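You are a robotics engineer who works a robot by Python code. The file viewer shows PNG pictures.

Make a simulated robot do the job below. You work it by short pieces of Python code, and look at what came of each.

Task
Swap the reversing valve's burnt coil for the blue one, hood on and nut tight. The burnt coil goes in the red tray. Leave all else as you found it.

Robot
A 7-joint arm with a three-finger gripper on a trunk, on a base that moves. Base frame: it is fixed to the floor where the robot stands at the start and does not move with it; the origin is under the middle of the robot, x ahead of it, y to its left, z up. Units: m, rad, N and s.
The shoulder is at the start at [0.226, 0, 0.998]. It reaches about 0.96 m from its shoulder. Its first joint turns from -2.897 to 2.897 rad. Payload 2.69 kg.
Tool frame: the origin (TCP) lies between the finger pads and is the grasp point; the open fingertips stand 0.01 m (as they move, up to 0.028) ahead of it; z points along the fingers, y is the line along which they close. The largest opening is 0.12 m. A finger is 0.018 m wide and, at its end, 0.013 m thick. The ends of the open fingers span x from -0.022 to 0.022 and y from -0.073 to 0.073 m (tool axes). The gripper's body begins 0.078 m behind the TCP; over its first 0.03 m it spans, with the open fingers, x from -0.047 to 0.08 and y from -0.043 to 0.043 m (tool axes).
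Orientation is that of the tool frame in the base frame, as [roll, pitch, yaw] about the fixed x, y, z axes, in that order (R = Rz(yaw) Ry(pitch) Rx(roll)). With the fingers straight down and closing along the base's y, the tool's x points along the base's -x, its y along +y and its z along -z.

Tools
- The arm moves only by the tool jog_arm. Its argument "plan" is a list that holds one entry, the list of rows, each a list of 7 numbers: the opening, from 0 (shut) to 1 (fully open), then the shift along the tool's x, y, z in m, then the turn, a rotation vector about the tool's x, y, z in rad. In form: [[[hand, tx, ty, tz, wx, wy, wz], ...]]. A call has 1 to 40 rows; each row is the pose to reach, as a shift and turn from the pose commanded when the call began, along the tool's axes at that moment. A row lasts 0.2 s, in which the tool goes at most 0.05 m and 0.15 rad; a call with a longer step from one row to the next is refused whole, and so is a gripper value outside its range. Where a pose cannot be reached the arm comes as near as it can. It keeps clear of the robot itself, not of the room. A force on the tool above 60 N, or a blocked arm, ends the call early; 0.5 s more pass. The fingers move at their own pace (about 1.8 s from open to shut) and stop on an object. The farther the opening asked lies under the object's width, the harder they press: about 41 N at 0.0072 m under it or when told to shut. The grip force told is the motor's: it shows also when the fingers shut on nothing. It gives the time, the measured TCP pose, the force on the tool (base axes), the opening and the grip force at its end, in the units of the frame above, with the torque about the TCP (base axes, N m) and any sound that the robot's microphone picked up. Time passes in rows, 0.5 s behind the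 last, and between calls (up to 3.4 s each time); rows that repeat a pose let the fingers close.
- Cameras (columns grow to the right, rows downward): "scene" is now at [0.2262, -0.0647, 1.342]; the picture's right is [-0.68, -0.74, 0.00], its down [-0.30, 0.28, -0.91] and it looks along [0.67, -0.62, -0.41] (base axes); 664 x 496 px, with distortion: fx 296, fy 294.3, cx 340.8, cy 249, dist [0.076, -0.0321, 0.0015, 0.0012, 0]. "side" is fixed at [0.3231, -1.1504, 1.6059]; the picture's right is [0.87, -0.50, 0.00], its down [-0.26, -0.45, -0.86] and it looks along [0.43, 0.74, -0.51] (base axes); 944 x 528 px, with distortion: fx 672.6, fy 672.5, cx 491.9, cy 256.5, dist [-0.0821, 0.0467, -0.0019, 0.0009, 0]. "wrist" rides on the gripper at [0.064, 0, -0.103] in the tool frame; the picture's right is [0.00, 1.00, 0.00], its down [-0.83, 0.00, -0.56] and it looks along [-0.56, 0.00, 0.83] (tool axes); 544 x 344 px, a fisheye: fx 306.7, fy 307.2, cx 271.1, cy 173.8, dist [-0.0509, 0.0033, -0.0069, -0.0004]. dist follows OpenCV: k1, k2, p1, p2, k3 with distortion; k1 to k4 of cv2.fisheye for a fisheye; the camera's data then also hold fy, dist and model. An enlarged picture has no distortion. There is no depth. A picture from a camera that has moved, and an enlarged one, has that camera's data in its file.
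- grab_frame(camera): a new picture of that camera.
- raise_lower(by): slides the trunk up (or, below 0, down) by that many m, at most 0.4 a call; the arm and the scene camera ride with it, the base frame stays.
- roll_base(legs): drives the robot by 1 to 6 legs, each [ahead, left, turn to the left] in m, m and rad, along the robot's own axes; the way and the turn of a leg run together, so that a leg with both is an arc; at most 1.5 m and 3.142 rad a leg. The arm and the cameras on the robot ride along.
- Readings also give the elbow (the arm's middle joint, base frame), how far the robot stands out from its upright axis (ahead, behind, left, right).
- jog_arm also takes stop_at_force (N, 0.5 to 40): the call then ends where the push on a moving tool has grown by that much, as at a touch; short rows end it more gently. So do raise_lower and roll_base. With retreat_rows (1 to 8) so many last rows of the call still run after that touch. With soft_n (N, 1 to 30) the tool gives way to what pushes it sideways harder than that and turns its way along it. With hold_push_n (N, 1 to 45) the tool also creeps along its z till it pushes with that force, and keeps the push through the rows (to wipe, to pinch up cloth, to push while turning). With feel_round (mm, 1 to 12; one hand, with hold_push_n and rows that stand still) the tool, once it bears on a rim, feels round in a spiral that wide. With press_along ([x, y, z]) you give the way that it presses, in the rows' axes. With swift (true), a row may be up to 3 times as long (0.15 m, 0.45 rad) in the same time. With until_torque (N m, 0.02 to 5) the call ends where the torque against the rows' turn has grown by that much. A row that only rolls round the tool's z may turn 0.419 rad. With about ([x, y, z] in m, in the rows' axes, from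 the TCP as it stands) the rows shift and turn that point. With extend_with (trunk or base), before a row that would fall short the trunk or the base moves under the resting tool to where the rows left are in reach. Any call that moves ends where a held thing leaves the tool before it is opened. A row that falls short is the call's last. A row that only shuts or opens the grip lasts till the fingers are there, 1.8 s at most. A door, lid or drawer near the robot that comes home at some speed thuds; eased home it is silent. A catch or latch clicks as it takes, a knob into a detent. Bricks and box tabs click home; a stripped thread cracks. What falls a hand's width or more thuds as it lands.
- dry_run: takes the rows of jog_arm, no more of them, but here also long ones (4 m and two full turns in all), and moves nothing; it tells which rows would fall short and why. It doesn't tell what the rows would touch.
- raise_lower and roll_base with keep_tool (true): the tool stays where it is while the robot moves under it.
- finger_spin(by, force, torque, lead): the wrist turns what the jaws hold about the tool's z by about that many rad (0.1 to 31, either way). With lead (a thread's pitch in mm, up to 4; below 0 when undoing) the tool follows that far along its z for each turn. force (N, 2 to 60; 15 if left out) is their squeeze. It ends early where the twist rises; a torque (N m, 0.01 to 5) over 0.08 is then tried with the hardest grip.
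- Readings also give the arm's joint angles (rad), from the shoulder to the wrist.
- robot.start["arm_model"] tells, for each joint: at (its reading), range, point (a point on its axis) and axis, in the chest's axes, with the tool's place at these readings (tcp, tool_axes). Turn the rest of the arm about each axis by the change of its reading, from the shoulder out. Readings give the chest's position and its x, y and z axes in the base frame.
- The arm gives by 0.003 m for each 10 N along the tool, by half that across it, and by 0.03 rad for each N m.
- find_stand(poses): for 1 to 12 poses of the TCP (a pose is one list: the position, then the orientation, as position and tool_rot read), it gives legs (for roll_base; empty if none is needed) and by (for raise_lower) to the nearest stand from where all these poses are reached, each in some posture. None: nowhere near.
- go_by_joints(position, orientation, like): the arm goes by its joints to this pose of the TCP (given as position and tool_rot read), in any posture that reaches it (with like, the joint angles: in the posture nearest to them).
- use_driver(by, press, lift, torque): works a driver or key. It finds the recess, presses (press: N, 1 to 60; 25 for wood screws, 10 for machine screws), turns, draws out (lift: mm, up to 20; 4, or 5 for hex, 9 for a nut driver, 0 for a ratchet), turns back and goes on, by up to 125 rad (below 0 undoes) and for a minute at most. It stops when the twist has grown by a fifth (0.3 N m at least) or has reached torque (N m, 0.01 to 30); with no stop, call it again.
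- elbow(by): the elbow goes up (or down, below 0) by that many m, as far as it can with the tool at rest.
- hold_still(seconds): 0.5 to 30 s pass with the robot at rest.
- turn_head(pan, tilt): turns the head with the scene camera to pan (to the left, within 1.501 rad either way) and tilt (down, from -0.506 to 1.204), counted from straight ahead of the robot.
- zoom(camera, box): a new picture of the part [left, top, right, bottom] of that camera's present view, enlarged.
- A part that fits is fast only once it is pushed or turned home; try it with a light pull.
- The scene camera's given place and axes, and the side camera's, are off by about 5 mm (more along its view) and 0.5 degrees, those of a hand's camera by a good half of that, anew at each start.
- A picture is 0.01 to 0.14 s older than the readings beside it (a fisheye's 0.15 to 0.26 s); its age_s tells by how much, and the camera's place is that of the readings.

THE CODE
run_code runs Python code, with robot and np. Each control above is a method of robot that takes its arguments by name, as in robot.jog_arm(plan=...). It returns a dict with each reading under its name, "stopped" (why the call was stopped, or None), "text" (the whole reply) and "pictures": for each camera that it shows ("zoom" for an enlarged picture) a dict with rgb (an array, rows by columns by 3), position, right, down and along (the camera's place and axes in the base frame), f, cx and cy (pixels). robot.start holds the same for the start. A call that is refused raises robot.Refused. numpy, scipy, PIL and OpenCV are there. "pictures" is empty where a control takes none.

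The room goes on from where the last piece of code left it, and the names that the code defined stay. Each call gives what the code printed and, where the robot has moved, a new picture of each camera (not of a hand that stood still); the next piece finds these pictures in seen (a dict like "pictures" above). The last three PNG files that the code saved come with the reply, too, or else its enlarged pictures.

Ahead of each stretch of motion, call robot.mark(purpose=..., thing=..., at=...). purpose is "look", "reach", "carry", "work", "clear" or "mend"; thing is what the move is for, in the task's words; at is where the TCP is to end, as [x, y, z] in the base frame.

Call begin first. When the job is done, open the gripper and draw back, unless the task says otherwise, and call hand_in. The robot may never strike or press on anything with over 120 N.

Request:
begin()

```text
The code runs in /workdir/runs/start0.
time: 0.0
position: [0.5543, 0.0692, 1.0412]
tool_rot: [-3.14, 0.0, -3.14]
force: [0.4, 0.4, 0.2]
moment: [-0.02, 0.01, 0.01]
finger_gap: 0.1202
grasp_force: 0.0
joint angles: [-1.344, 1.913, 0.956, 2.046, 0.955, 1.906, 2.224]
elbow: [0.3297, 0.3158, 1.138]
trunk travel left (down, up): [-0.575, 0.038]
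robot x, y, heading: [0.0032, -0.0014, -0.001]
stands out: [0.605, 0.306, 0.389, 0.306]
chest position: [0.1263, -0.0009, 0.9977]
chest axes: [[1.0, 0.0, 0.0], [0.0, 1.0, 0.0], [0.0, 0.0, 1.0]]
head pan, tilt: [-0.745, 0.428]
at 0 s; pictures: scene, wrist, side
```

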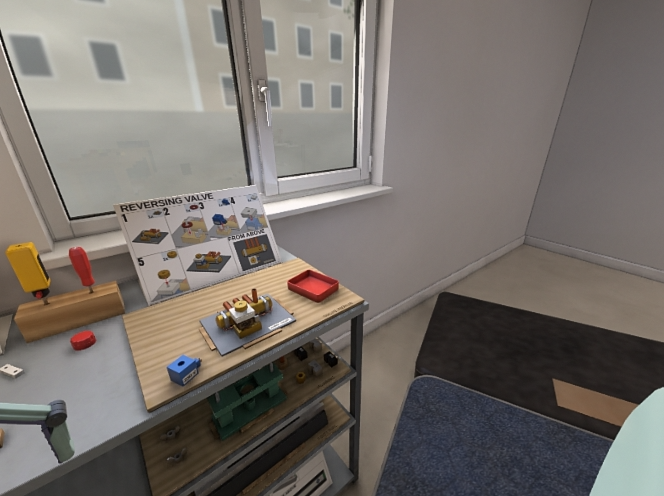

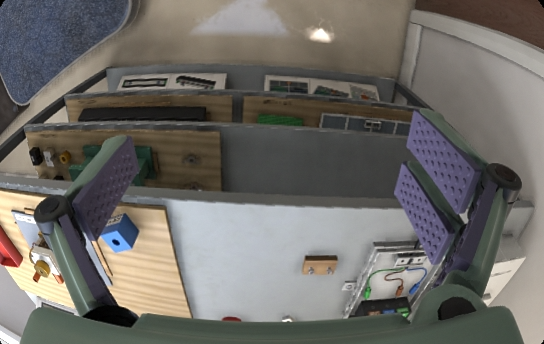

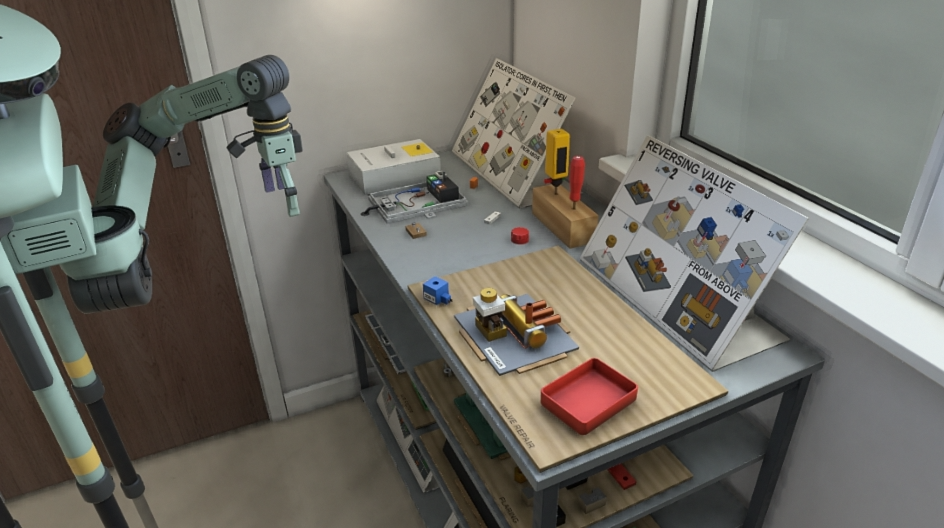

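```python
from PIL import Image
import cv2
def save(p,name): Image.fromarray(p['rgb']).save(name)
def zoom(cam,box,name):
    r=robot.zoom(camera=cam,box=box); p=r['pictures']['zoom']; save(p,name); 
    print({k:v for k,v in p.items() if k!='rgb'}, p['rgb'].shape)
    return p
z1=zoom('side',[575,125,815,375],'z1.png')
z2=zoom('side',[445,270,595,380],'z2.png')
z3=zoom('scene',[105,180,285,310],'z3.png')
print(robot.start.keys())
print(robot.start['arm_model'])
```

```text
{'position': array([ 0.3231, -1.1504,  1.6059]), 'right': array([ 0.8666, -0.499 ,  0.    ]), 'down': array([-0.2563, -0.4452, -0.858 ]), 'along': array([ 0.4281,  0.7435, -0.5137]), 'f': 1381.6, 'cx': 48.6, 'cy': 274.2, 'age_s': 0.073} (523, 944, 3)
{'position': array([ 0.3231, -1.1504,  1.6059]), 'right': array([ 0.8666, -0.499 ,  0.    ]), 'down': array([-0.2563, -0.4452, -0.858 ]), 'along': array([ 0.4281,  0.7435, -0.5137]), 'f': 3179.5, 'cx': 338.4, 'cy': -64.1, 'age_s': 0.073} (523, 944, 3)
{'position': array([ 0.2262, -0.0647,  1.342 ]), 'right': array([-0.6779, -0.7352,  0.    ]), 'down': array([-0.3043,  0.2806, -0.9103]), 'along': array([ 0.6692, -0.6171, -0.4139]), 'f': 1133.8, 'cx': 876.1, 'cy': 264.4, 'age_s': 0.036} (498, 664, 3)
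dict_keys(['stopped', 'text', 'time', 'position', 'tool_rot', 'force', 'moment', 'finger_gap', 'grasp_force', 'joint angles', 'elbow', 'trunk travel left (down, up)', 'robot x, y, heading', 'stands out', 'chest position', 'chest axes', 'head pan, tilt', 'pictures', 'arm_model'])
{'at': [-1.34408, 1.91323, 0.95696, 2.04518, 0.954, 1.9059, 2.22303], 'range': [[-2.86234, 2.86234], [-1.15192, 2.16421], [-2.56563, 2.56563], [0.03491, 2.56563], [-2.86234, 2.86234], [-2.00713, 2.00713], [-3.00197, 3.00197]], 'point': [[0.1, 0.0, 0.1], [0.1, 0.0, 0.0], [0.1229, 0.0991, 0.0363], [0.2028, 0.3173, 0.14], [0.2876, 0.2537, 0.1972], [0.4279, 0.07, 0.2778], [0.428, 0.0699, 0.2078]], 'axis': [[0.0, 0.0, -1.0], [0.9744, -0.2248, 0.0], [0.2118, 0.9178, 0.3358], [0.6229, 0.1379, -0.77], [0.5732, -0.7504, 0.3293], [0.7946, 0.6071, 0.0004], [0.0006, -0.0002, -1.0]], 'slides': [False, False, False, False, False, False, False], 'tcp': [0.4281, 0.0699, 0.0424], 'tool_axes': [[-1.0, -0.0002, -0.0006], [-0.0002, 1.0, -0.0002], [0.0006, -0.0002, -1.0]]}
at 0 s; pictures: z1.png, z2.png, z3.png
```

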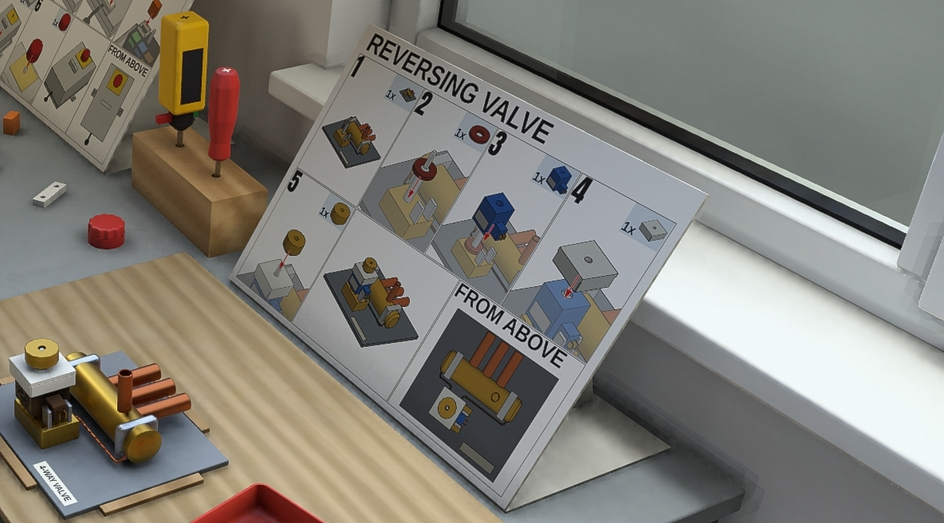

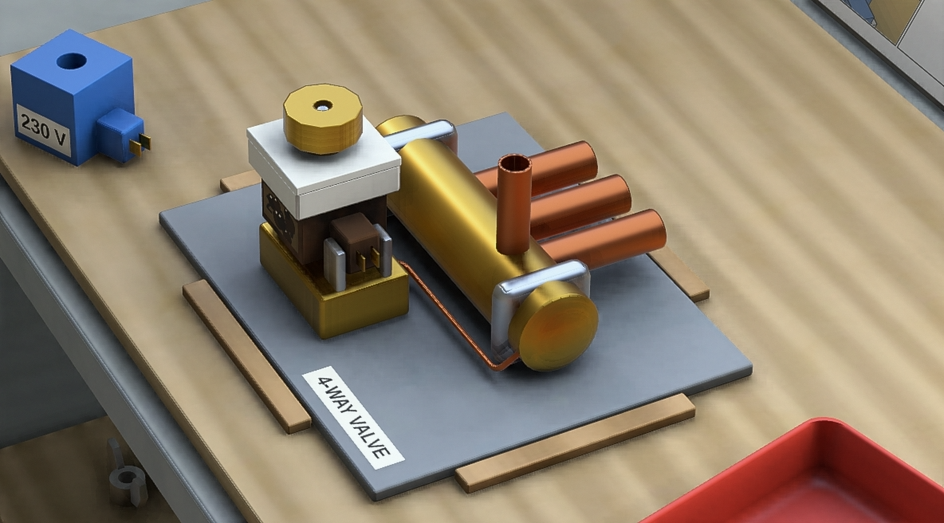

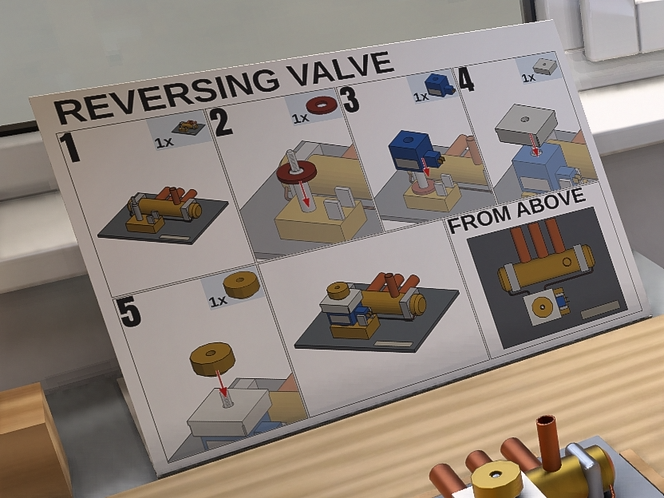

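```python
z1=zoom('scene',[165,195,225,250],'z1.png')
z2=zoom('scene',[205,190,265,240],'z2.png')
z3=zoom('scene',[205,280,295,350],'z3.png')
```

```text
{'position': array([ 0.2262, -0.0647,  1.342 ]), 'right': array([-0.6779, -0.7352,  0.    ]), 'down': array([-0.3043,  0.2806, -0.9103]), 'along': array([ 0.6692, -0.6171, -0.4139]), 'f': 2692.5, 'cx': 1637.2, 'cy': 489.1, 'age_s': 0.036} (498, 664, 3)
{'position': array([ 0.2262, -0.0647,  1.342 ]), 'right': array([-0.6779, -0.7352,  0.    ]), 'down': array([-0.3043,  0.2806, -0.9103]), 'along': array([ 0.6692, -0.6171, -0.4139]), 'f': 2949.1, 'cx': 1375.4, 'cy': 588.0, 'age_s': 0.036} (498, 664, 3)
{'position': array([ 0.2262, -0.0647,  1.342 ]), 'right': array([-0.6779, -0.7352,  0.    ]), 'down': array([-0.3043,  0.2806, -0.9103]), 'along': array([ 0.6692, -0.6171, -0.4139]), 'f': 2112.8, 'cx': 972.0, 'cy': -219.1, 'age_s': 0.036} (498, 664, 3)
at 0 s; pictures: z1.png, z2.png, z3.png
```

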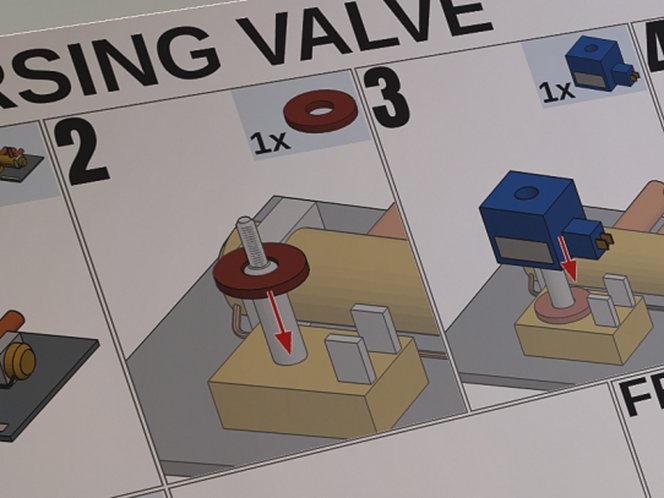

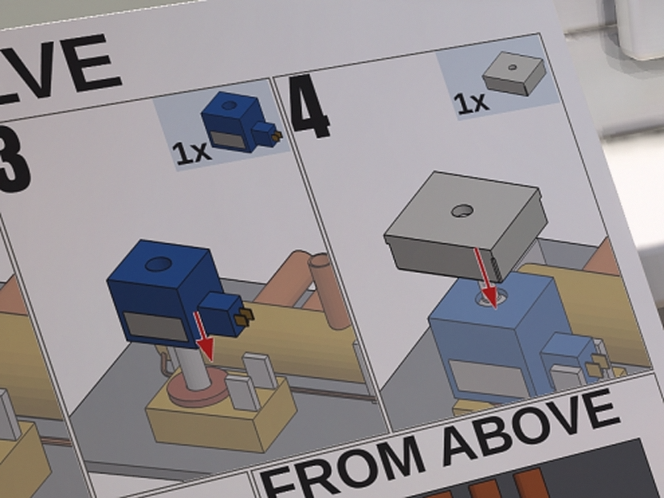

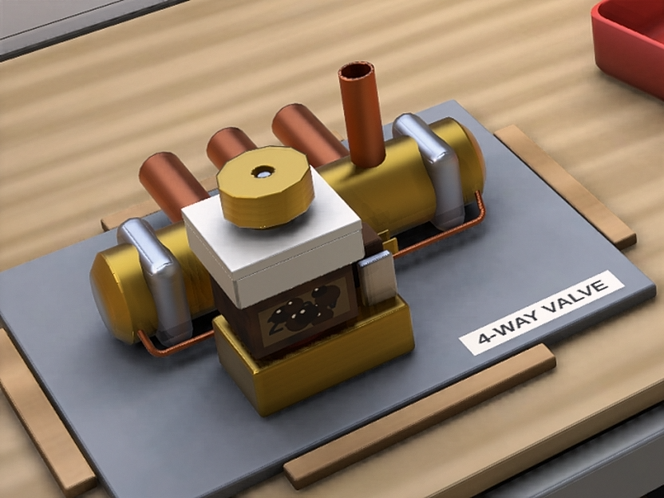

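```python
zs_b=zoom('scene',[155,345,215,395],'z1.png')
zd_v=zoom('side',[460,280,550,350],'z2.png')
zd_b=zoom('side',[400,262,480,322],'z3.png')
```

```text
{'position': array([ 0.2262, -0.0647,  1.342 ]), 'right': array([-0.6779, -0.7352,  0.    ]), 'down': array([-0.3043,  0.2806, -0.9103]), 'along': array([ 0.6692, -0.6171, -0.4139]), 'f': 2992.6, 'cx': 1866.7, 'cy': -947.1, 'age_s': 0.036} (498, 664, 3)
{'position': array([ 0.3231, -1.1504,  1.6059]), 'right': array([ 0.8666, -0.499 ,  0.    ]), 'down': array([-0.2563, -0.4452, -0.858 ]), 'along': array([ 0.4281,  0.7435, -0.5137]), 'f': 5004.4, 'cx': 374.1, 'cy': -174.9, 'age_s': 0.073} (523, 944, 3)
{'position': array([ 0.3231, -1.1504,  1.6059]), 'right': array([ 0.8666, -0.499 ,  0.    ]), 'down': array([-0.2563, -0.4452, -0.858 ]), 'along': array([ 0.4281,  0.7435, -0.5137]), 'f': 5838.4, 'cx': 923.6, 'cy': -47.9, 'age_s': 0.073} (523, 944, 3)
at 0 s; pictures: z1.png, z2.png, z3.png
```

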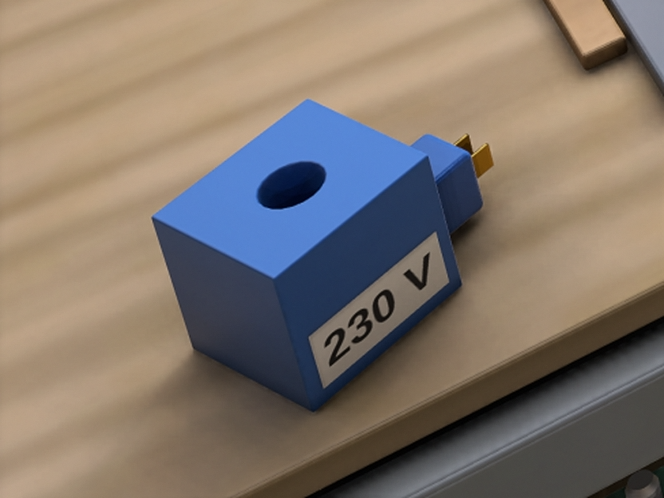

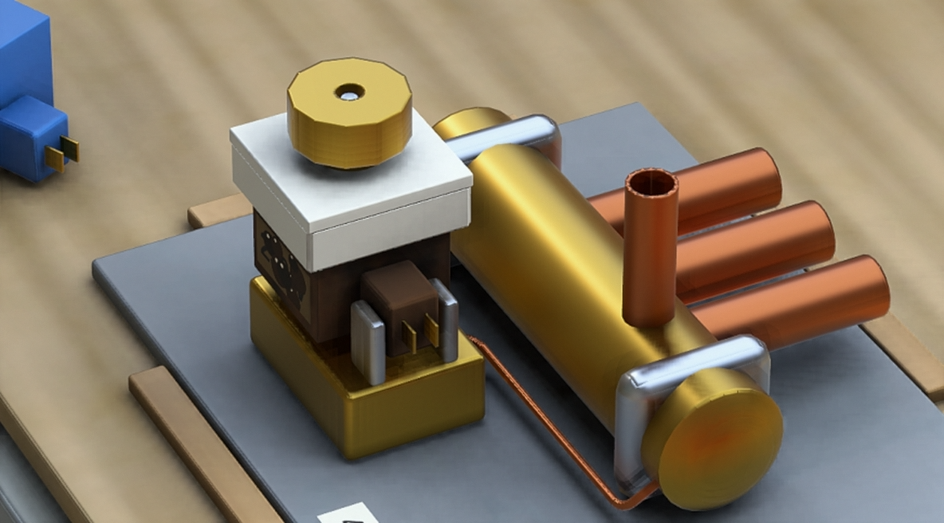

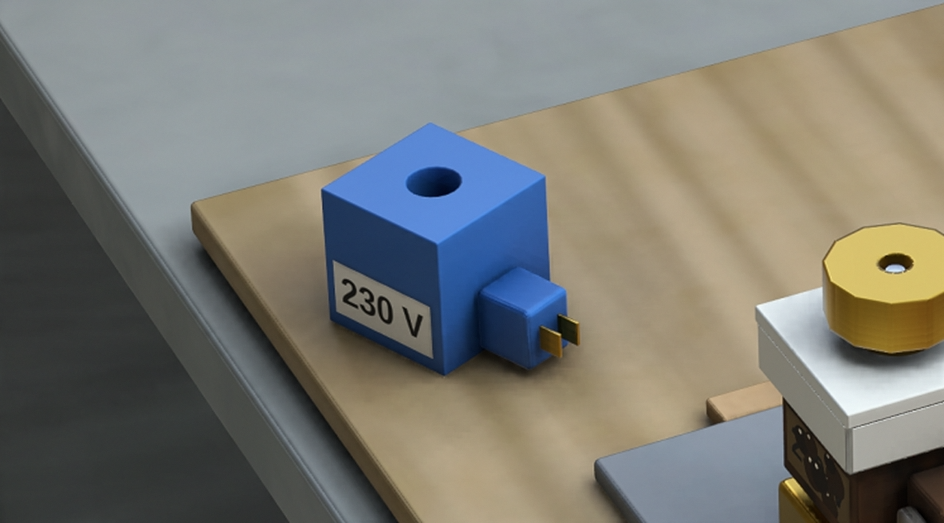

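```python
def ray(p,u,v):
    d=np.array(p['along'])+np.array(p['right'])*(u-p['cx'])/p['f']+np.array(p['down'])*(v-p['cy'])/p['f']
    return np.array(p['position']),d/np.linalg.norm(d)
def tri(*obs):
    A=np.zeros((3,3));b=np.zeros(3);rs=[]
    for p,u,v in obs:
        o,d=ray(p,u,v);M=np.eye(3)-np.outer(d,d);A+=M;b+=M@o;rs.append((o,M))
    x=np.linalg.solve(A,b)
    return x,[round(float(np.linalg.norm(M@(x-o))),4) for o,M in rs]
def onz(p,u,v,z):
    o,d=ray(p,u,v);return o+d*(z-o[2])/d[2]
def proj(p,X):
    d=np.array(X)-p['position'];z=d@p['along']
    return np.array([p['cx']+p['f']*(d@p['right'])/z,p['cy']+p['f']*(d@p['down'])/z])
np.set_printoptions(precision=4,suppress=True)
zs_v=z3
pts={'nut':((263,171),(349,92)),
'hood -x,+y':((231,271),(230,129)),
'hood -x,-y':((361,219),(307,223)),
'hood +x,-y':((314,169),(472,175)),
'pipe top':((356,70),(651,182)),
'brass -x+y top':((254,370),(251,280)),
'brass -x-y top':((410,308),(347,396)),
'brass -x-y bot':((414,348),(347,459)),
'brass -x+y bot':((263,416),(251,340)),
}
for k,(a,b) in pts.items(): print(k,*tri((zs_v,*a),(zd_v,*b)))
pts={'hole':((291.5,185),(434,182)),
'-x+y':((274,278),(322,189)),
'-x-y':((429,156),(438,244)),
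'+x-y':((307,99),(546,176)),
'+x+y':((152,218),(430,123)),
'-x+y bot':((313,411),(331,319)),
'-x-y bot':((462,284),(444,375)),
}
for k,(a,b) in pts.items(): print('blue',k,*tri((zs_b,*a),(zd_b,*b)))
```

```text
nut [ 0.8131 -0.2868  0.9364] [0.0006, 0.0006]
hood -x,+y [ 0.793  -0.2638  0.919 ] [0.0005, 0.0005]
hood -x,-y [ 0.7898 -0.3077  0.9193] [0.0006, 0.0006]
hood +x,-y [ 0.8322 -0.3108  0.9179] [0.0026, 0.0026]
pipe top [ 0.8617 -0.3449  0.9282] [0.0008, 0.0008]
brass -x+y top [ 0.7966 -0.2669  0.8749] [0.0003, 0.0003]
brass -x-y top [ 0.7923 -0.321   0.875 ] [0.0017, 0.0017]
brass -x-y bot [ 0.7926 -0.3211  0.8568] [0.0009, 0.0009]
brass -x+y bot [ 0.7962 -0.2669  0.8562] [0.0006, 0.0006]
blue hole [ 0.7773 -0.1394  0.8843] [0.0008, 0.0008]
blue -x+y [ 0.7544 -0.1292  0.8842] [0.0008, 0.0008]
blue -x-y [ 0.767  -0.1626  0.8842] [0.001, 0.001]
blue +x-y [ 0.8005 -0.1496  0.8841] [0.0008, 0.0008]
blue +x+y [ 0.7875 -0.1162  0.8839] [0.0009, 0.0009]
blue -x+y bot [ 0.7545 -0.1291  0.8484] [0.0009, 0.0009]
blue -x-y bot [ 0.7669 -0.1625  0.8489] [0.0009, 0.0009]
at 0 s; pictures: none, as the robot has not moved
```

```python
zs_t=zoom('scene',[270,250,370,325],'z1.png')
zd_t=zoom('side',[490,330,730,480],'z2.png')
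zw=zoom('wrist',[0,0,272,172],'z3.png')
print({k:v for k,v in robot.start['pictures']['wrist'].items() if k!='rgb'})
```

```text
{'position': array([ 0.2262, -0.0647,  1.342 ]), 'right': array([-0.6779, -0.7352,  0.    ]), 'down': array([-0.3043,  0.2806, -0.9103]), 'along': array([ 0.6692, -0.6171, -0.4139]), 'f': 1965.0, 'cx': 469.4, 'cy': -6.6, 'age_s': 0.036} (498, 664, 3)
{'position': array([ 0.3231, -1.1504,  1.6059]), 'right': array([ 0.8666, -0.499 ,  0.    ]), 'down': array([-0.2563, -0.4452, -0.858 ]), 'along': array([ 0.4281,  0.7435, -0.5137]), 'f': 2279.9, 'cx': 64.6, 'cy': -249.7, 'age_s': 0.073} (523, 944, 3)
{'position': array([0.4898, 0.0695, 1.144 ]), 'right': array([-0.0046,  1.    , -0.001 ]), 'down': array([0.8309, 0.0044, 0.5564]), 'along': array([ 0.5565,  0.0017, -0.8309]), 'f': 253.2, 'cx': 542.9, 'cy': 542.9, 'age_s': 0.178} (544, 544, 3)
{'position': array([0.4898, 0.0695, 1.144 ]), 'right': array([-0.0046,  1.    , -0.001 ]), 'down': array([0.8309, 0.0044, 0.5564]), 'along': array([ 0.5565,  0.0017, -0.8309]), 'f': 306.7, 'cx': 271.1, 'cy': 173.8, 'fy': 307.2, 'dist': array([-0.0509,  0.0033, -0.0069, -0.0004]), 'model': 'fisheye', 'age_s': 0.178}
at 0 s; pictures: z1.png, z2.png, z3.png
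```

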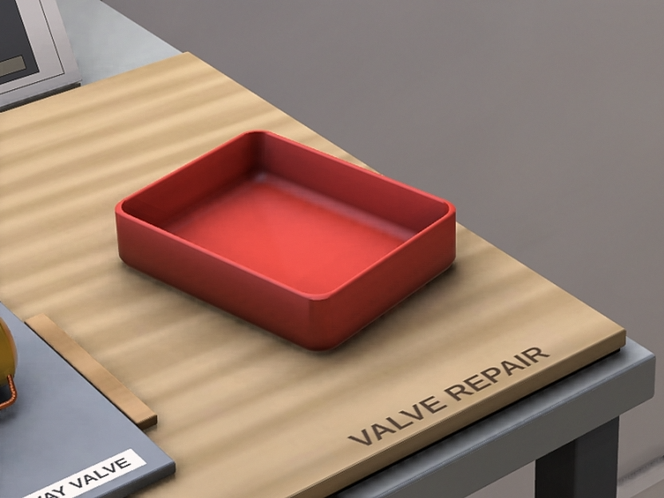

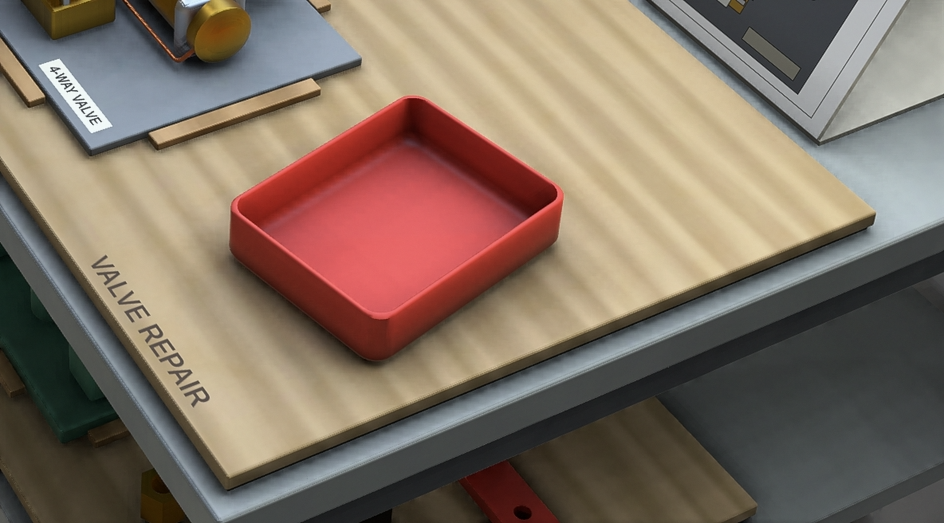

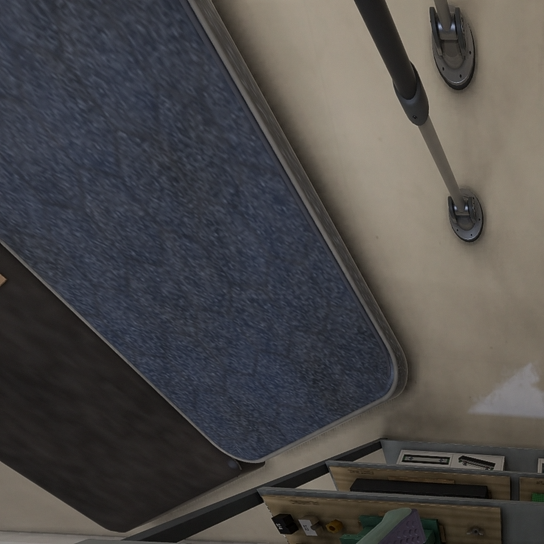

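```python
pts={'-x+y':((318,298),(233,205)),'-x-y':((455,206),(378,318)),'+x-y':((256,131),(563,190)),'+x+y':((117,207),(411,97)),
'board -x-y':((626,331),(229,478)),'board +x-y':((187,53),(875,212))}
for k,(a,b) in pts.items(): print('tray',k,*tri((zs_t,*a),(zd_t,*b)))
sc=robot.start['pictures']['scene']
def undist(p,u,v):
    K=np.array([[p['f'],0,p['cx']],[0,p.get('fy',p['f']),p['cy']],[0,0,1]])
    pt=np.array([[[u,v]]],float)
    if 'dist' not in p: return (u-p['cx'])/p['f'],(v-p['cy'])/p['f']
    if p.get('model')=='fisheye': q=cv2.fisheye.undistortPoints(pt,K,np.array(p['dist'],float))
    else: q=cv2.undistortPoints(pt,K,np.array(p['dist'],float))
    return q[0,0]
def ray(p,u,v):
    a,b=undist(p,u,v)
    d=np.array(p['along'])+np.array(p['right'])*a+np.array(p['down'])*b
    return np.array(p['position']),d/np.linalg.norm(d)
print('blue pad',tri((sc,420,377),(zw,240,461)))
for z in (0,0.05,0.2,0.45): print(z,onz(zw,400,385,z),onz(zw,200,0,z),onz(zw,465,218,z))
poses=[[0.813,-0.287,0.94,np.pi,0,np.pi],[0.813,-0.287,1.02,np.pi,0,np.pi],[0.777,-0.139,0.88,np.pi,0,np.pi],[0.84,-0.54,0.88,np.pi,0,np.pi],[0.84,-0.54,0.98,np.pi,0,np.pi]]
print(robot.find_stand(poses=poses))
```

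```text
tray -x+y [ 0.7897 -0.4959  0.8795] [0.0011, 0.0011]
tray -x-y [ 0.8044 -0.5884  0.8807] [0.0006, 0.0006]
tray +x-y [ 0.9273 -0.5662  0.8804] [0.0022, 0.0022]
tray +x+y [ 0.9095 -0.4746  0.8799] [0.0004, 0.0004]
tray board -x-y [ 0.7146 -0.6077  0.8489] [0.0013, 0.0013]
tray board +x-y [ 1.0747 -0.6273  0.8489] [0.0014, 0.0014]
blue pad (array([ 0.7701, -1.0947,  0.1536]), [0.0083, 0.0083])
0 [ 0.5296 -0.4799  0.    ] [-0.1996 -0.7009  0.    ] [ 0.1133 -0.1613  0.    ]
0.05 [ 0.5278 -0.4559  0.05  ] [-0.1695 -0.6672  0.05  ] [ 0.1298 -0.1512  0.05  ]
0.2 [ 0.5226 -0.3839  0.2   ] [-0.0791 -0.5662  0.2   ] [ 0.1792 -0.1209  0.2   ]
0.45 [ 0.5139 -0.2638  0.45  ] [ 0.0716 -0.3978  0.45  ] [ 0.2614 -0.0705  0.45  ]
{'stopped': None, 'text': 'legs: [[0.3, -0.075, 0.0]]\nby: 0.0', 'legs': [[0.3, -0.075, 0.0]], 'by': 0.0, 'pictures': {}}
at 0 s; pictures: scene, wrist, side
```

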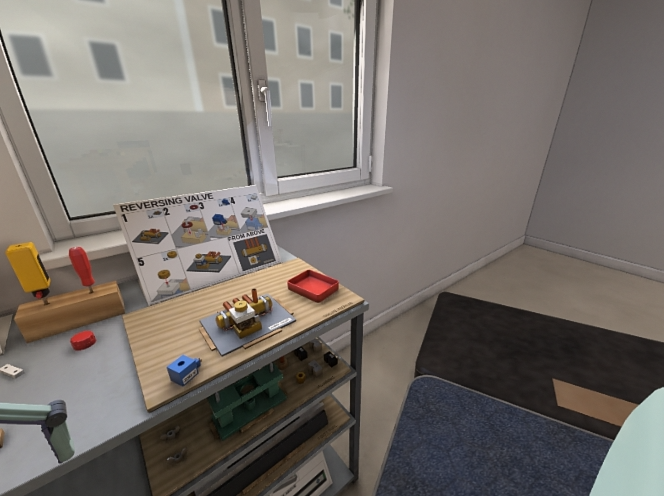

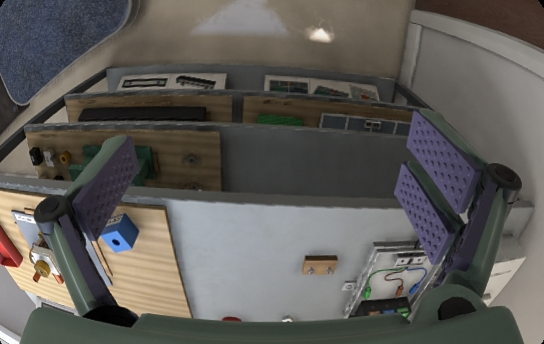

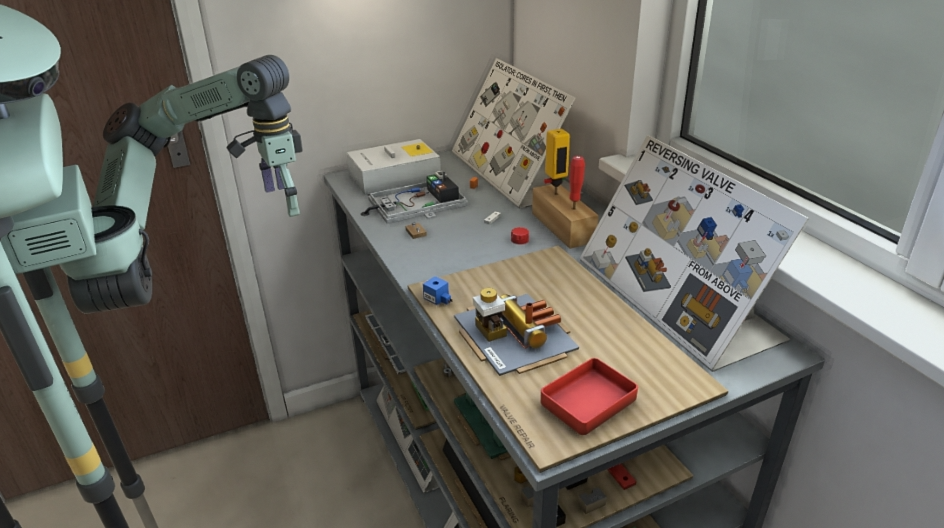

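```python
zg=zoom('side',[210,100,330,225],'z1.png')
zg2=zoom('scene',[0,380,110,480],'z2.png')
zb=zoom('side',[0,0,330,528],'z3.png')
from scipy.spatial.transform import Rotation as Rot
AM=robot.start['arm_model']
def fk(q):
    R=np.eye(3);t=np.zeros(3);pts=[]
    for i in range(7):
        a=np.array(AM['axis'][i]);a/=np.linalg.norm(a);p=np.array(AM['point'][i])
        pts.append(R@p+t)
        Ri=Rot.from_rotvec(a*(q[i]-AM['at'][i])).as_matrix()
        t=t+R@(p-Ri@p);R=R@Ri
    return R@np.array(AM['tcp'])+t,R@np.array(AM['tool_axes']).T,pts
print(fk(robot.start['joint angles'])[:2])
for p in ([0.813,-0.287,0.94],):
    print(proj(zg,robot.start['position']))
```

```text
{'position': array([ 0.3231, -1.1504,  1.6059]), 'right': array([ 0.8666, -0.499 ,  0.    ]), 'down': array([-0.2563, -0.4452, -0.858 ]), 'along': array([ 0.4281,  0.7435, -0.5137]), 'f': 2764.9, 'cx': 1396.0, 'cy': 652.9, 'age_s': 0.073} (523, 944, 3)
{'position': array([ 0.2262, -0.0647,  1.342 ]), 'right': array([-0.6779, -0.7352,  0.    ]), 'down': array([-0.3043,  0.2806, -0.9103]), 'along': array([ 0.6692, -0.6171, -0.4139]), 'f': 1495.1, 'cx': 1696.6, 'cy': -635.9, 'age_s': 0.036} (498, 664, 3)
{'position': array([ 0.3231, -1.1504,  1.6059]), 'right': array([ 0.8666, -0.499 ,  0.    ]), 'down': array([-0.2563, -0.4452, -0.858 ]), 'along': array([ 0.4281,  0.7435, -0.5137]), 'f': 641.7, 'cx': 493.1, 'cy': 252.6, 'age_s': 0.073} (523, 944, 3)
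(array([0.4281, 0.0698, 0.0425]), array([[-1.    ,  0.0015,  0.002 ],
       [ 0.0015,  1.    ,  0.0005],
       [-0.002 ,  0.0005, -1.    ]]))
[524.9835 401.7447]
at 0 s; pictures: z1.png, z2.png, z3.png
```

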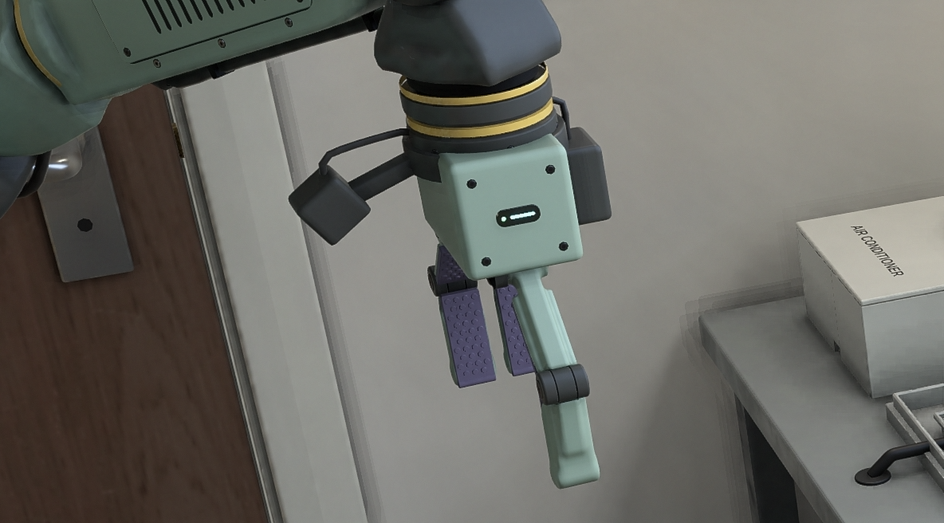

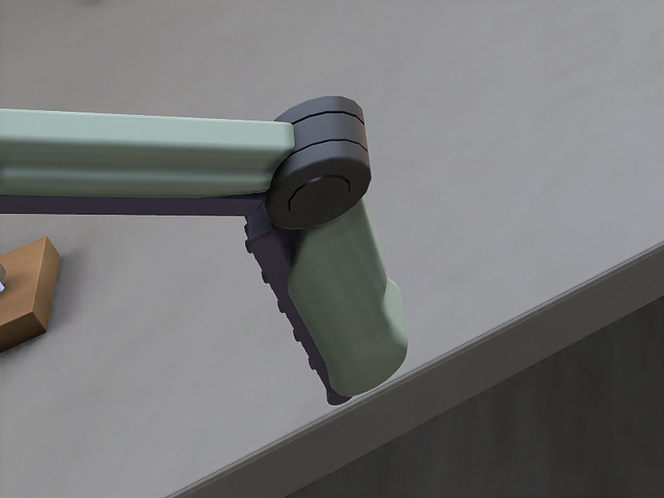

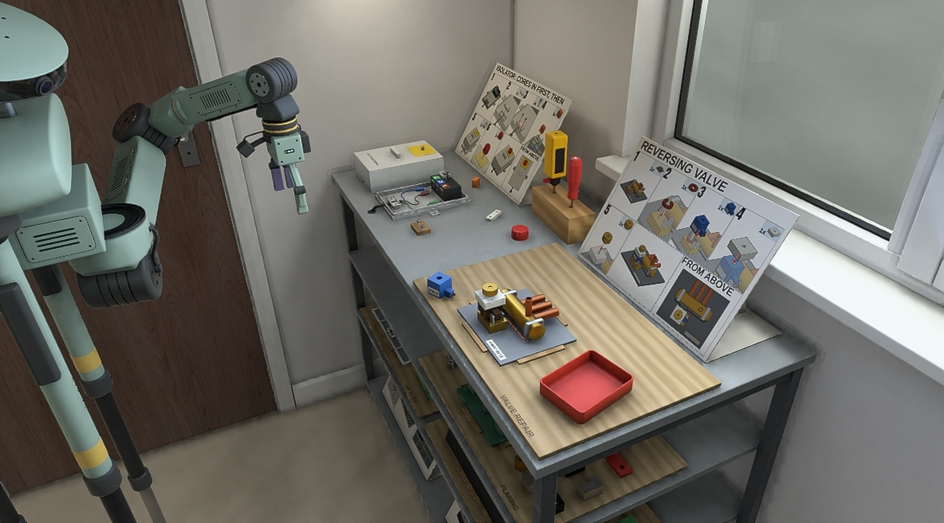

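```python
def show(r):
    print(r['text'])
robot.mark(purpose='reach',thing="reversing valve's nut",at=[0.726,-0.227,1.041])
r=robot.roll_base(legs=[[0.21,0.0,-0.45]]); show(r)
robot.mark(purpose='look',thing="reversing valve",at=list(map(float,r['position'])))
r=robot.turn_head(pan=0.05,tilt=0.72); show(r)
last=r
```

```text
time: 2.0
position: [0.7279, -0.2268, 1.0405]
tool_rot: [-3.141, 0.001, 2.686]
force: [-0.5, -0.2, -0.6]
moment: [0.02, 0.0, 0.0]
finger_gap: 0.1202
grasp_force: 0.2
joint angles: [-1.344, 1.913, 0.956, 2.046, 0.955, 1.906, 2.224]
elbow: [0.6338, 0.0946, 1.1387]
trunk travel left (down, up): [-0.575, 0.038]
robot x, y, heading: [0.1982, -0.0439, -0.458]
stands out: [0.605, 0.306, 0.389, 0.306]
chest position: [0.313, -0.1026, 0.998]
chest axes: [[0.8979, -0.4401, -0.0004], [0.4401, 0.8979, 0.0002], [0.0003, -0.0004, 1.0]]
head pan, tilt: [-0.745, 0.428]
time: 3.5
position: [0.7281, -0.2269, 1.0407]
tool_rot: [-3.141, 0.001, 2.686]
force: [-1.2, -0.7, 0.0]
moment: [0.02, 0.0, -0.03]
finger_gap: 0.1202
grasp_force: 0.0
joint angles: [-1.344, 1.913, 0.956, 2.046, 0.955, 1.906, 2.224]
elbow: [0.6356, 0.0953, 1.1392]
trunk travel left (down, up): [-0.575, 0.038]
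robot x, y, heading: [0.1987, -0.044, -0.458]
stands out: [0.605, 0.306, 0.389, 0.306]
chest position: [0.3133, -0.1025, 0.9981]
chest axes: [[0.8978, -0.4405, 0.0], [0.4405, 0.8978, 0.0], [0.0, 0.0, 1.0]]
head pan, tilt: [0.049, 0.721]
at 4 s; pictures: scene, wrist, side
```

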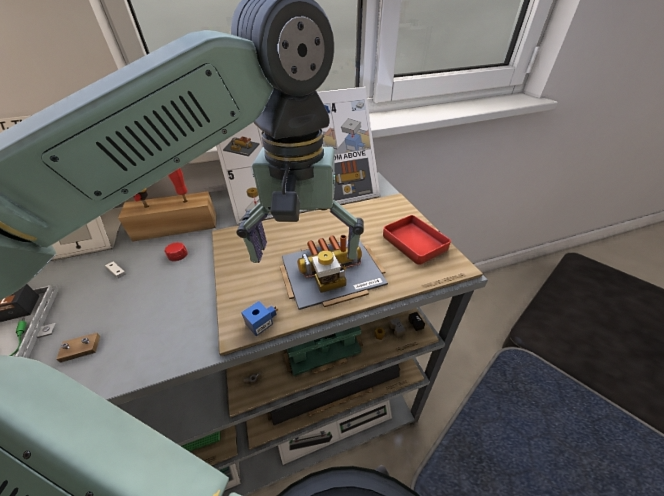

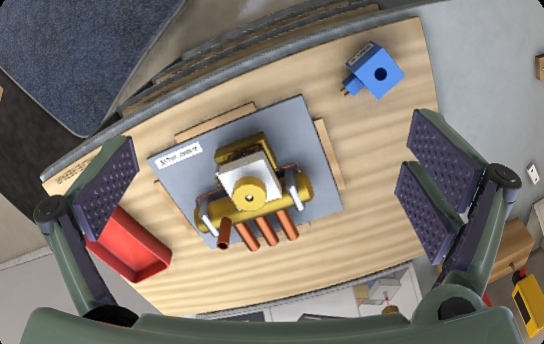

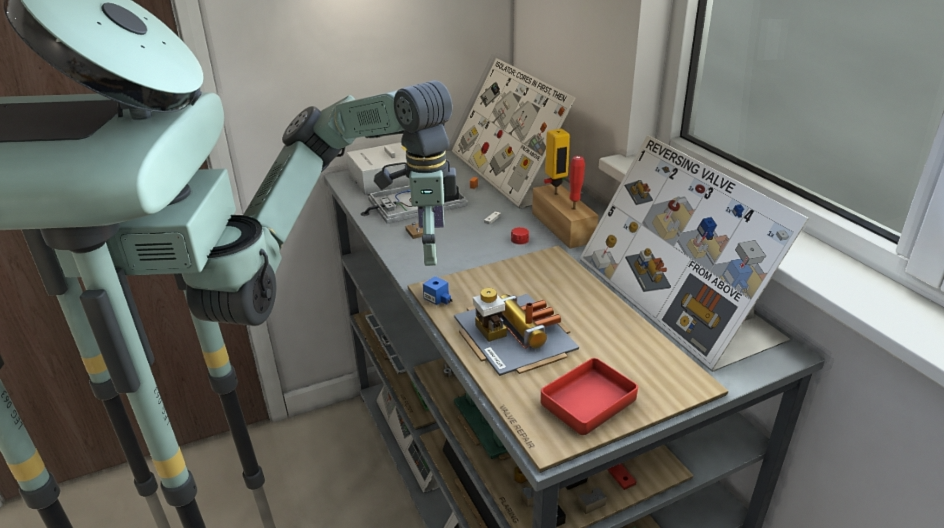

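```python
def zoomq(cam,box,name=None):
    r=robot.zoom(camera=cam,box=[int(b) for b in box]); p=r['pictures']['zoom']
    if name: save(p,name)
    return p
def projd(p,X):
    d=np.array(X,float)-p['position'];c=np.array([[d@p['right'],d@p['down'],d@p['along']]])
    K=np.array([[p['f'],0,p['cx']],[0,p.get('fy',p['f']),p['cy']],[0,0,1]])
    if 'dist' not in p: return proj(p,X)
    if p.get('model')=='fisheye': return cv2.fisheye.projectPoints(c[None],np.zeros(3),np.zeros(3),K,np.array(p['dist'],float))[0].ravel()
    return cv2.projectPoints(c,np.zeros(3),np.zeros(3),K,np.array(p['dist'],float))[0].ravel()
w1=zoomq('wrist',[190,120,320,250],'z1.png')
s1=zoomq('scene',[290,235,370,295],'z2.png')
w1b=zoomq('wrist',[330,30,415,115],'z3.png')
for p in (w1,s1,w1b): print({k:v for k,v in p.items() if k!='rgb'},p['rgb'].shape)
print(proj(w1,[0.8131,-0.2868,0.9364]),proj(s1,[0.8131,-0.2868,0.9364]),proj(w1b,[0.7773,-0.1394,0.8843]))
```

```text
{'position': array([ 0.6704, -0.2014,  1.1446]), 'right': array([ 0.436 ,  0.8999, -0.001 ]), 'down': array([ 0.748 , -0.3619,  0.5564]), 'along': array([ 0.5003, -0.2433, -0.831 ]), 'f': 1226.2, 'cx': 341.7, 'cy': 223.3, 'age_s': 0.161} (544, 544, 3)
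{'position': array([ 0.4205, -0.1492,  1.3151]), 'right': array([-0.3958, -0.9184,  0.    ]), 'down': array([-0.6057,  0.261 , -0.7517]), 'along': array([ 0.6903, -0.2975, -0.6595]), 'f': 2447.1, 'cx': 421.0, 'cy': 116.0, 'age_s': 0.019} (498, 664, 3)
{'position': array([ 0.6704, -0.2014,  1.1446]), 'right': array([ 0.436 ,  0.8999, -0.001 ]), 'down': array([ 0.748 , -0.3619,  0.5564]), 'along': array([ 0.5003, -0.2433, -0.831 ]), 'f': 1456.5, 'cx': -287.9, 'cy': 830.1, 'age_s': 0.161} (544, 544, 3)
[274.9947 324.1176] [294.575  163.7368] [299.1591 330.8459]
at 4 s; pictures: z1.png, z2.png, z3.png
```

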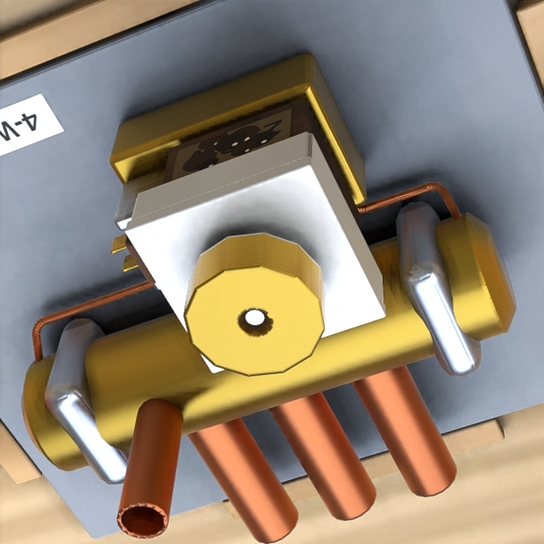

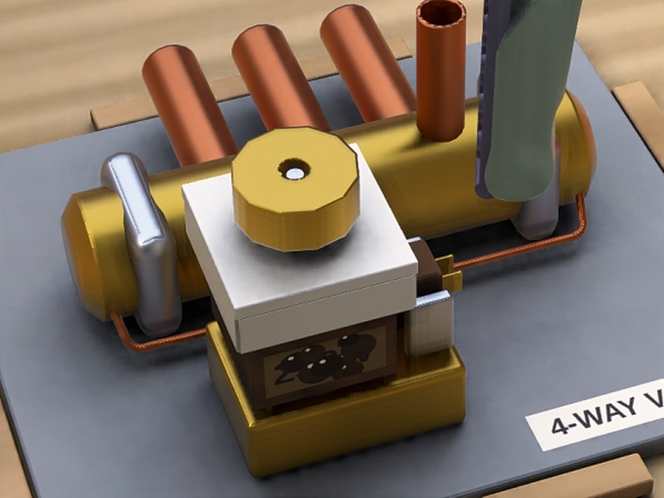

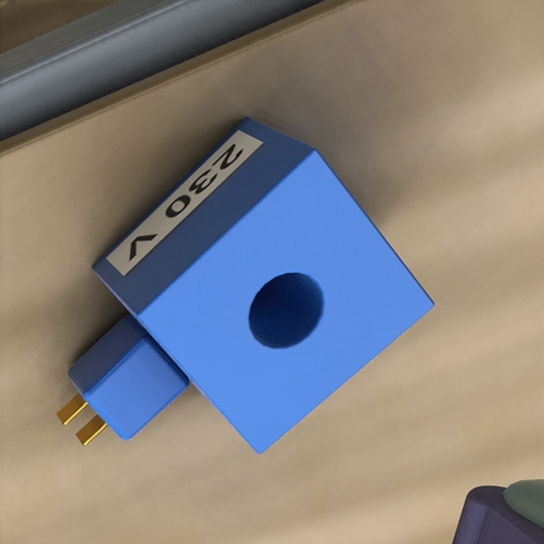

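```python
from scipy.spatial.transform import Slerp
def Rdown(yaw): return Rot.from_euler('xyz',[np.pi,0,yaw])
def pose_of(r): return np.array(r['position'],float),Rot.from_euler('xyz',r['tool_rot'])
def rows_from(p0,R0,seq):
    return [[float(np.clip(h,0,1))]+[float(x) for x in R0.inv().apply(np.array(p)-p0)]+[float(x) for x in (R0.inv()*R).as_rotvec()] for p,R,h in seq]
def path(p0,R0,h0,pts,R1,h1,vmax=0.035,wmax=0.12,blend=0.03,rot_span=(0,1),hand_span=(0,1),nmin=3):
    """rounded polyline, eased in and out"""
    P=[np.array(p0,float)]+[np.array(p,float) for p in pts]
    dense=[P[0]]
    for i in range(1,len(P)-1):
        a,b,c=P[i-1],P[i],P[i+1]
        la,lc=np.linalg.norm(b-a),np.linalg.norm(c-b)
        ra,rc=min(blend,la*(0.95 if i==1 else 0.5)),min(blend,lc*(0.95 if i==len(P)-2 else 0.5))
        A=b+(a-b)/la*ra;C=b+(c-b)/lc*rc
        for t in np.linspace(0,1,20): dense.append((1-t)**2*A+2*t*(1-t)*b+t*t*C)
    dense.append(P[-1]);dense=np.array(dense)
    s=np.r_[0,np.cumsum(np.linalg.norm(np.diff(dense,axis=0),axis=1))];L=s[-1]
    ang=(R0.inv()*R1).magnitude()
    n=int(max(nmin,np.ceil(1.5*L/vmax),np.ceil(1.5*ang/wmax/(rot_span[1]-rot_span[0]))))
    sl=Slerp([0,1],Rot.concatenate([R0,R1]));seq=[]
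    for k in range(1,n+1):
        t=k/n;e=3*t*t-2*t**3
        p=np.array([np.interp(e*L,s,dense[:,j]) for j in range(3)]) if L>1e-9 else P[0]
        f=lambda sp:float(np.clip((e-sp[0])/(sp[1]-sp[0]),0,1))
        seq.append((p,sl(f(rot_span)),h0+(h1-h0)*f(hand_span)))
    return seq
log=[]
def brief(r):
    print('t',r.get('time'),'pos',r.get('position'),'rot',r.get('tool_rot'),'F',r.get('force'),'M',r.get('moment'),'gap',r.get('finger_gap'),'grip',r.get('grasp_force'),'stopped',r.get('stopped'))
def run(seq,p0=None,R0=None,verbose=True,**kw):
    global last
    if p0 is None: p0,R0=pose_of(last)
    r=robot.jog_arm(plan=[rows_from(p0,R0,seq)],**kw);last=r;log.append(r)
    show(r) if verbose else brief(r)
    return r
YAW=np.pi-0.075
p0,R0=pose_of(last)
tgt=np.array([0.8125,-0.289,0.990])
seq=path(p0,R0,1.0,[[0.8125,-0.289,1.03],tgt],Rdown(YAW),0.40,blend=0.05,hand_span=(0,0.7))
print(len(seq))
print(robot.dry_run(plan=[rows_from(p0,R0,seq)])['text'])
robot.mark(purpose='reach',thing="reversing valve's nut",at=tgt.tolist())
r=run(seq)
```

```text
6
every row is in reach
time: 5.2
position: [0.8143, -0.2899, 0.9918]
tool_rot: [3.139, -0.005, 3.065]
force: [1.4, 0.0, 0.7]
moment: [0.03, 0.0, 0.0]
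finger_gap: 0.0477
grasp_force: 0.1
joint angles: [-1.14, 1.965, 1.248, 1.84, 1.094, 1.756, 1.953]
elbow: [0.6795, 0.0336, 1.1479]
joints allow a turn about the tool's z of: [1.047, -1.047]
trunk travel left (down, up): [-0.575, 0.038]
robot x, y, heading: [0.1987, -0.044, -0.458]
stands out: [0.71, 0.306, 0.358, 0.306]
chest position: [0.3133, -0.1025, 0.9981]
chest axes: [[0.8978, -0.4404, 0.0], [0.4404, 0.8978, 0.0], [0.0, 0.0, 1.0]]
head pan, tilt: [0.049, 0.721]
at 5 s; pictures: scene, wrist, side
```

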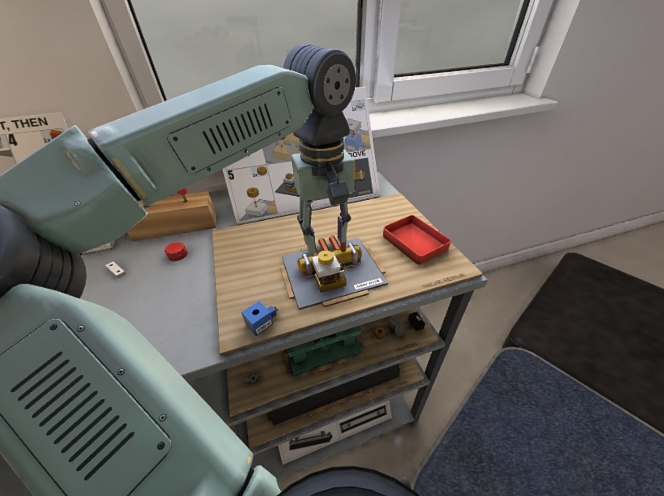

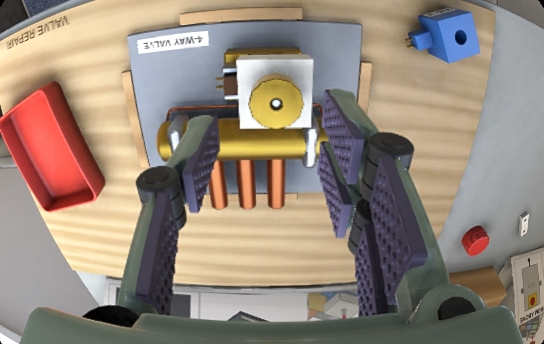

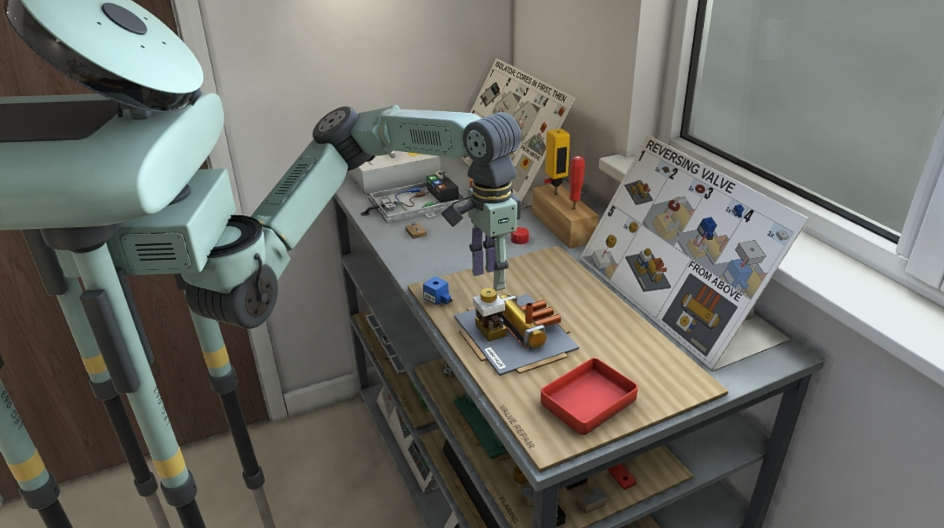

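```python
st2=last
w2=zoomq('wrist',[175,35,385,245],'z1.png')
s2=zoomq('scene',[290,222,370,292],'z2.png')
d2=zoomq('side',[450,240,550,340],'z3.png')
for p in (w2,s2,d2): print({k:v for k,v in p.items() if k!='rgb'},p['rgb'].shape)
print(proj(w2,[0.8131,-0.2868,0.9364]))
```

```text
{'position': array([ 0.7495, -0.2866,  1.0963]), 'right': array([0.0727, 0.9973, 0.0006]), 'down': array([ 0.8313, -0.0609,  0.5525]), 'along': array([ 0.5511, -0.0397, -0.8335]), 'f': 691.8, 'cx': 246.1, 'cy': 366.2, 'age_s': 0.185} (544, 544, 3)
{'position': array([ 0.4205, -0.1491,  1.3151]), 'right': array([-0.3957, -0.9184,  0.    ]), 'down': array([-0.6057,  0.2609, -0.7517]), 'along': array([ 0.6904, -0.2974, -0.6595]), 'f': 2098.3, 'cx': 408.4, 'cy': 192.2, 'age_s': 0.043} (498, 664, 3)
{'position': array([ 0.3231, -1.1504,  1.6059]), 'right': array([ 0.8666, -0.499 ,  0.    ]), 'down': array([-0.2563, -0.4452, -0.858 ]), 'along': array([ 0.4281,  0.7435, -0.5137]), 'f': 3509.1, 'cx': 429.6, 'cy': 86.0, 'age_s': 0.08} (523, 944, 3)
[263.888  220.4632]
at 5 s; pictures: z1.png, z2.png, z3.png
```

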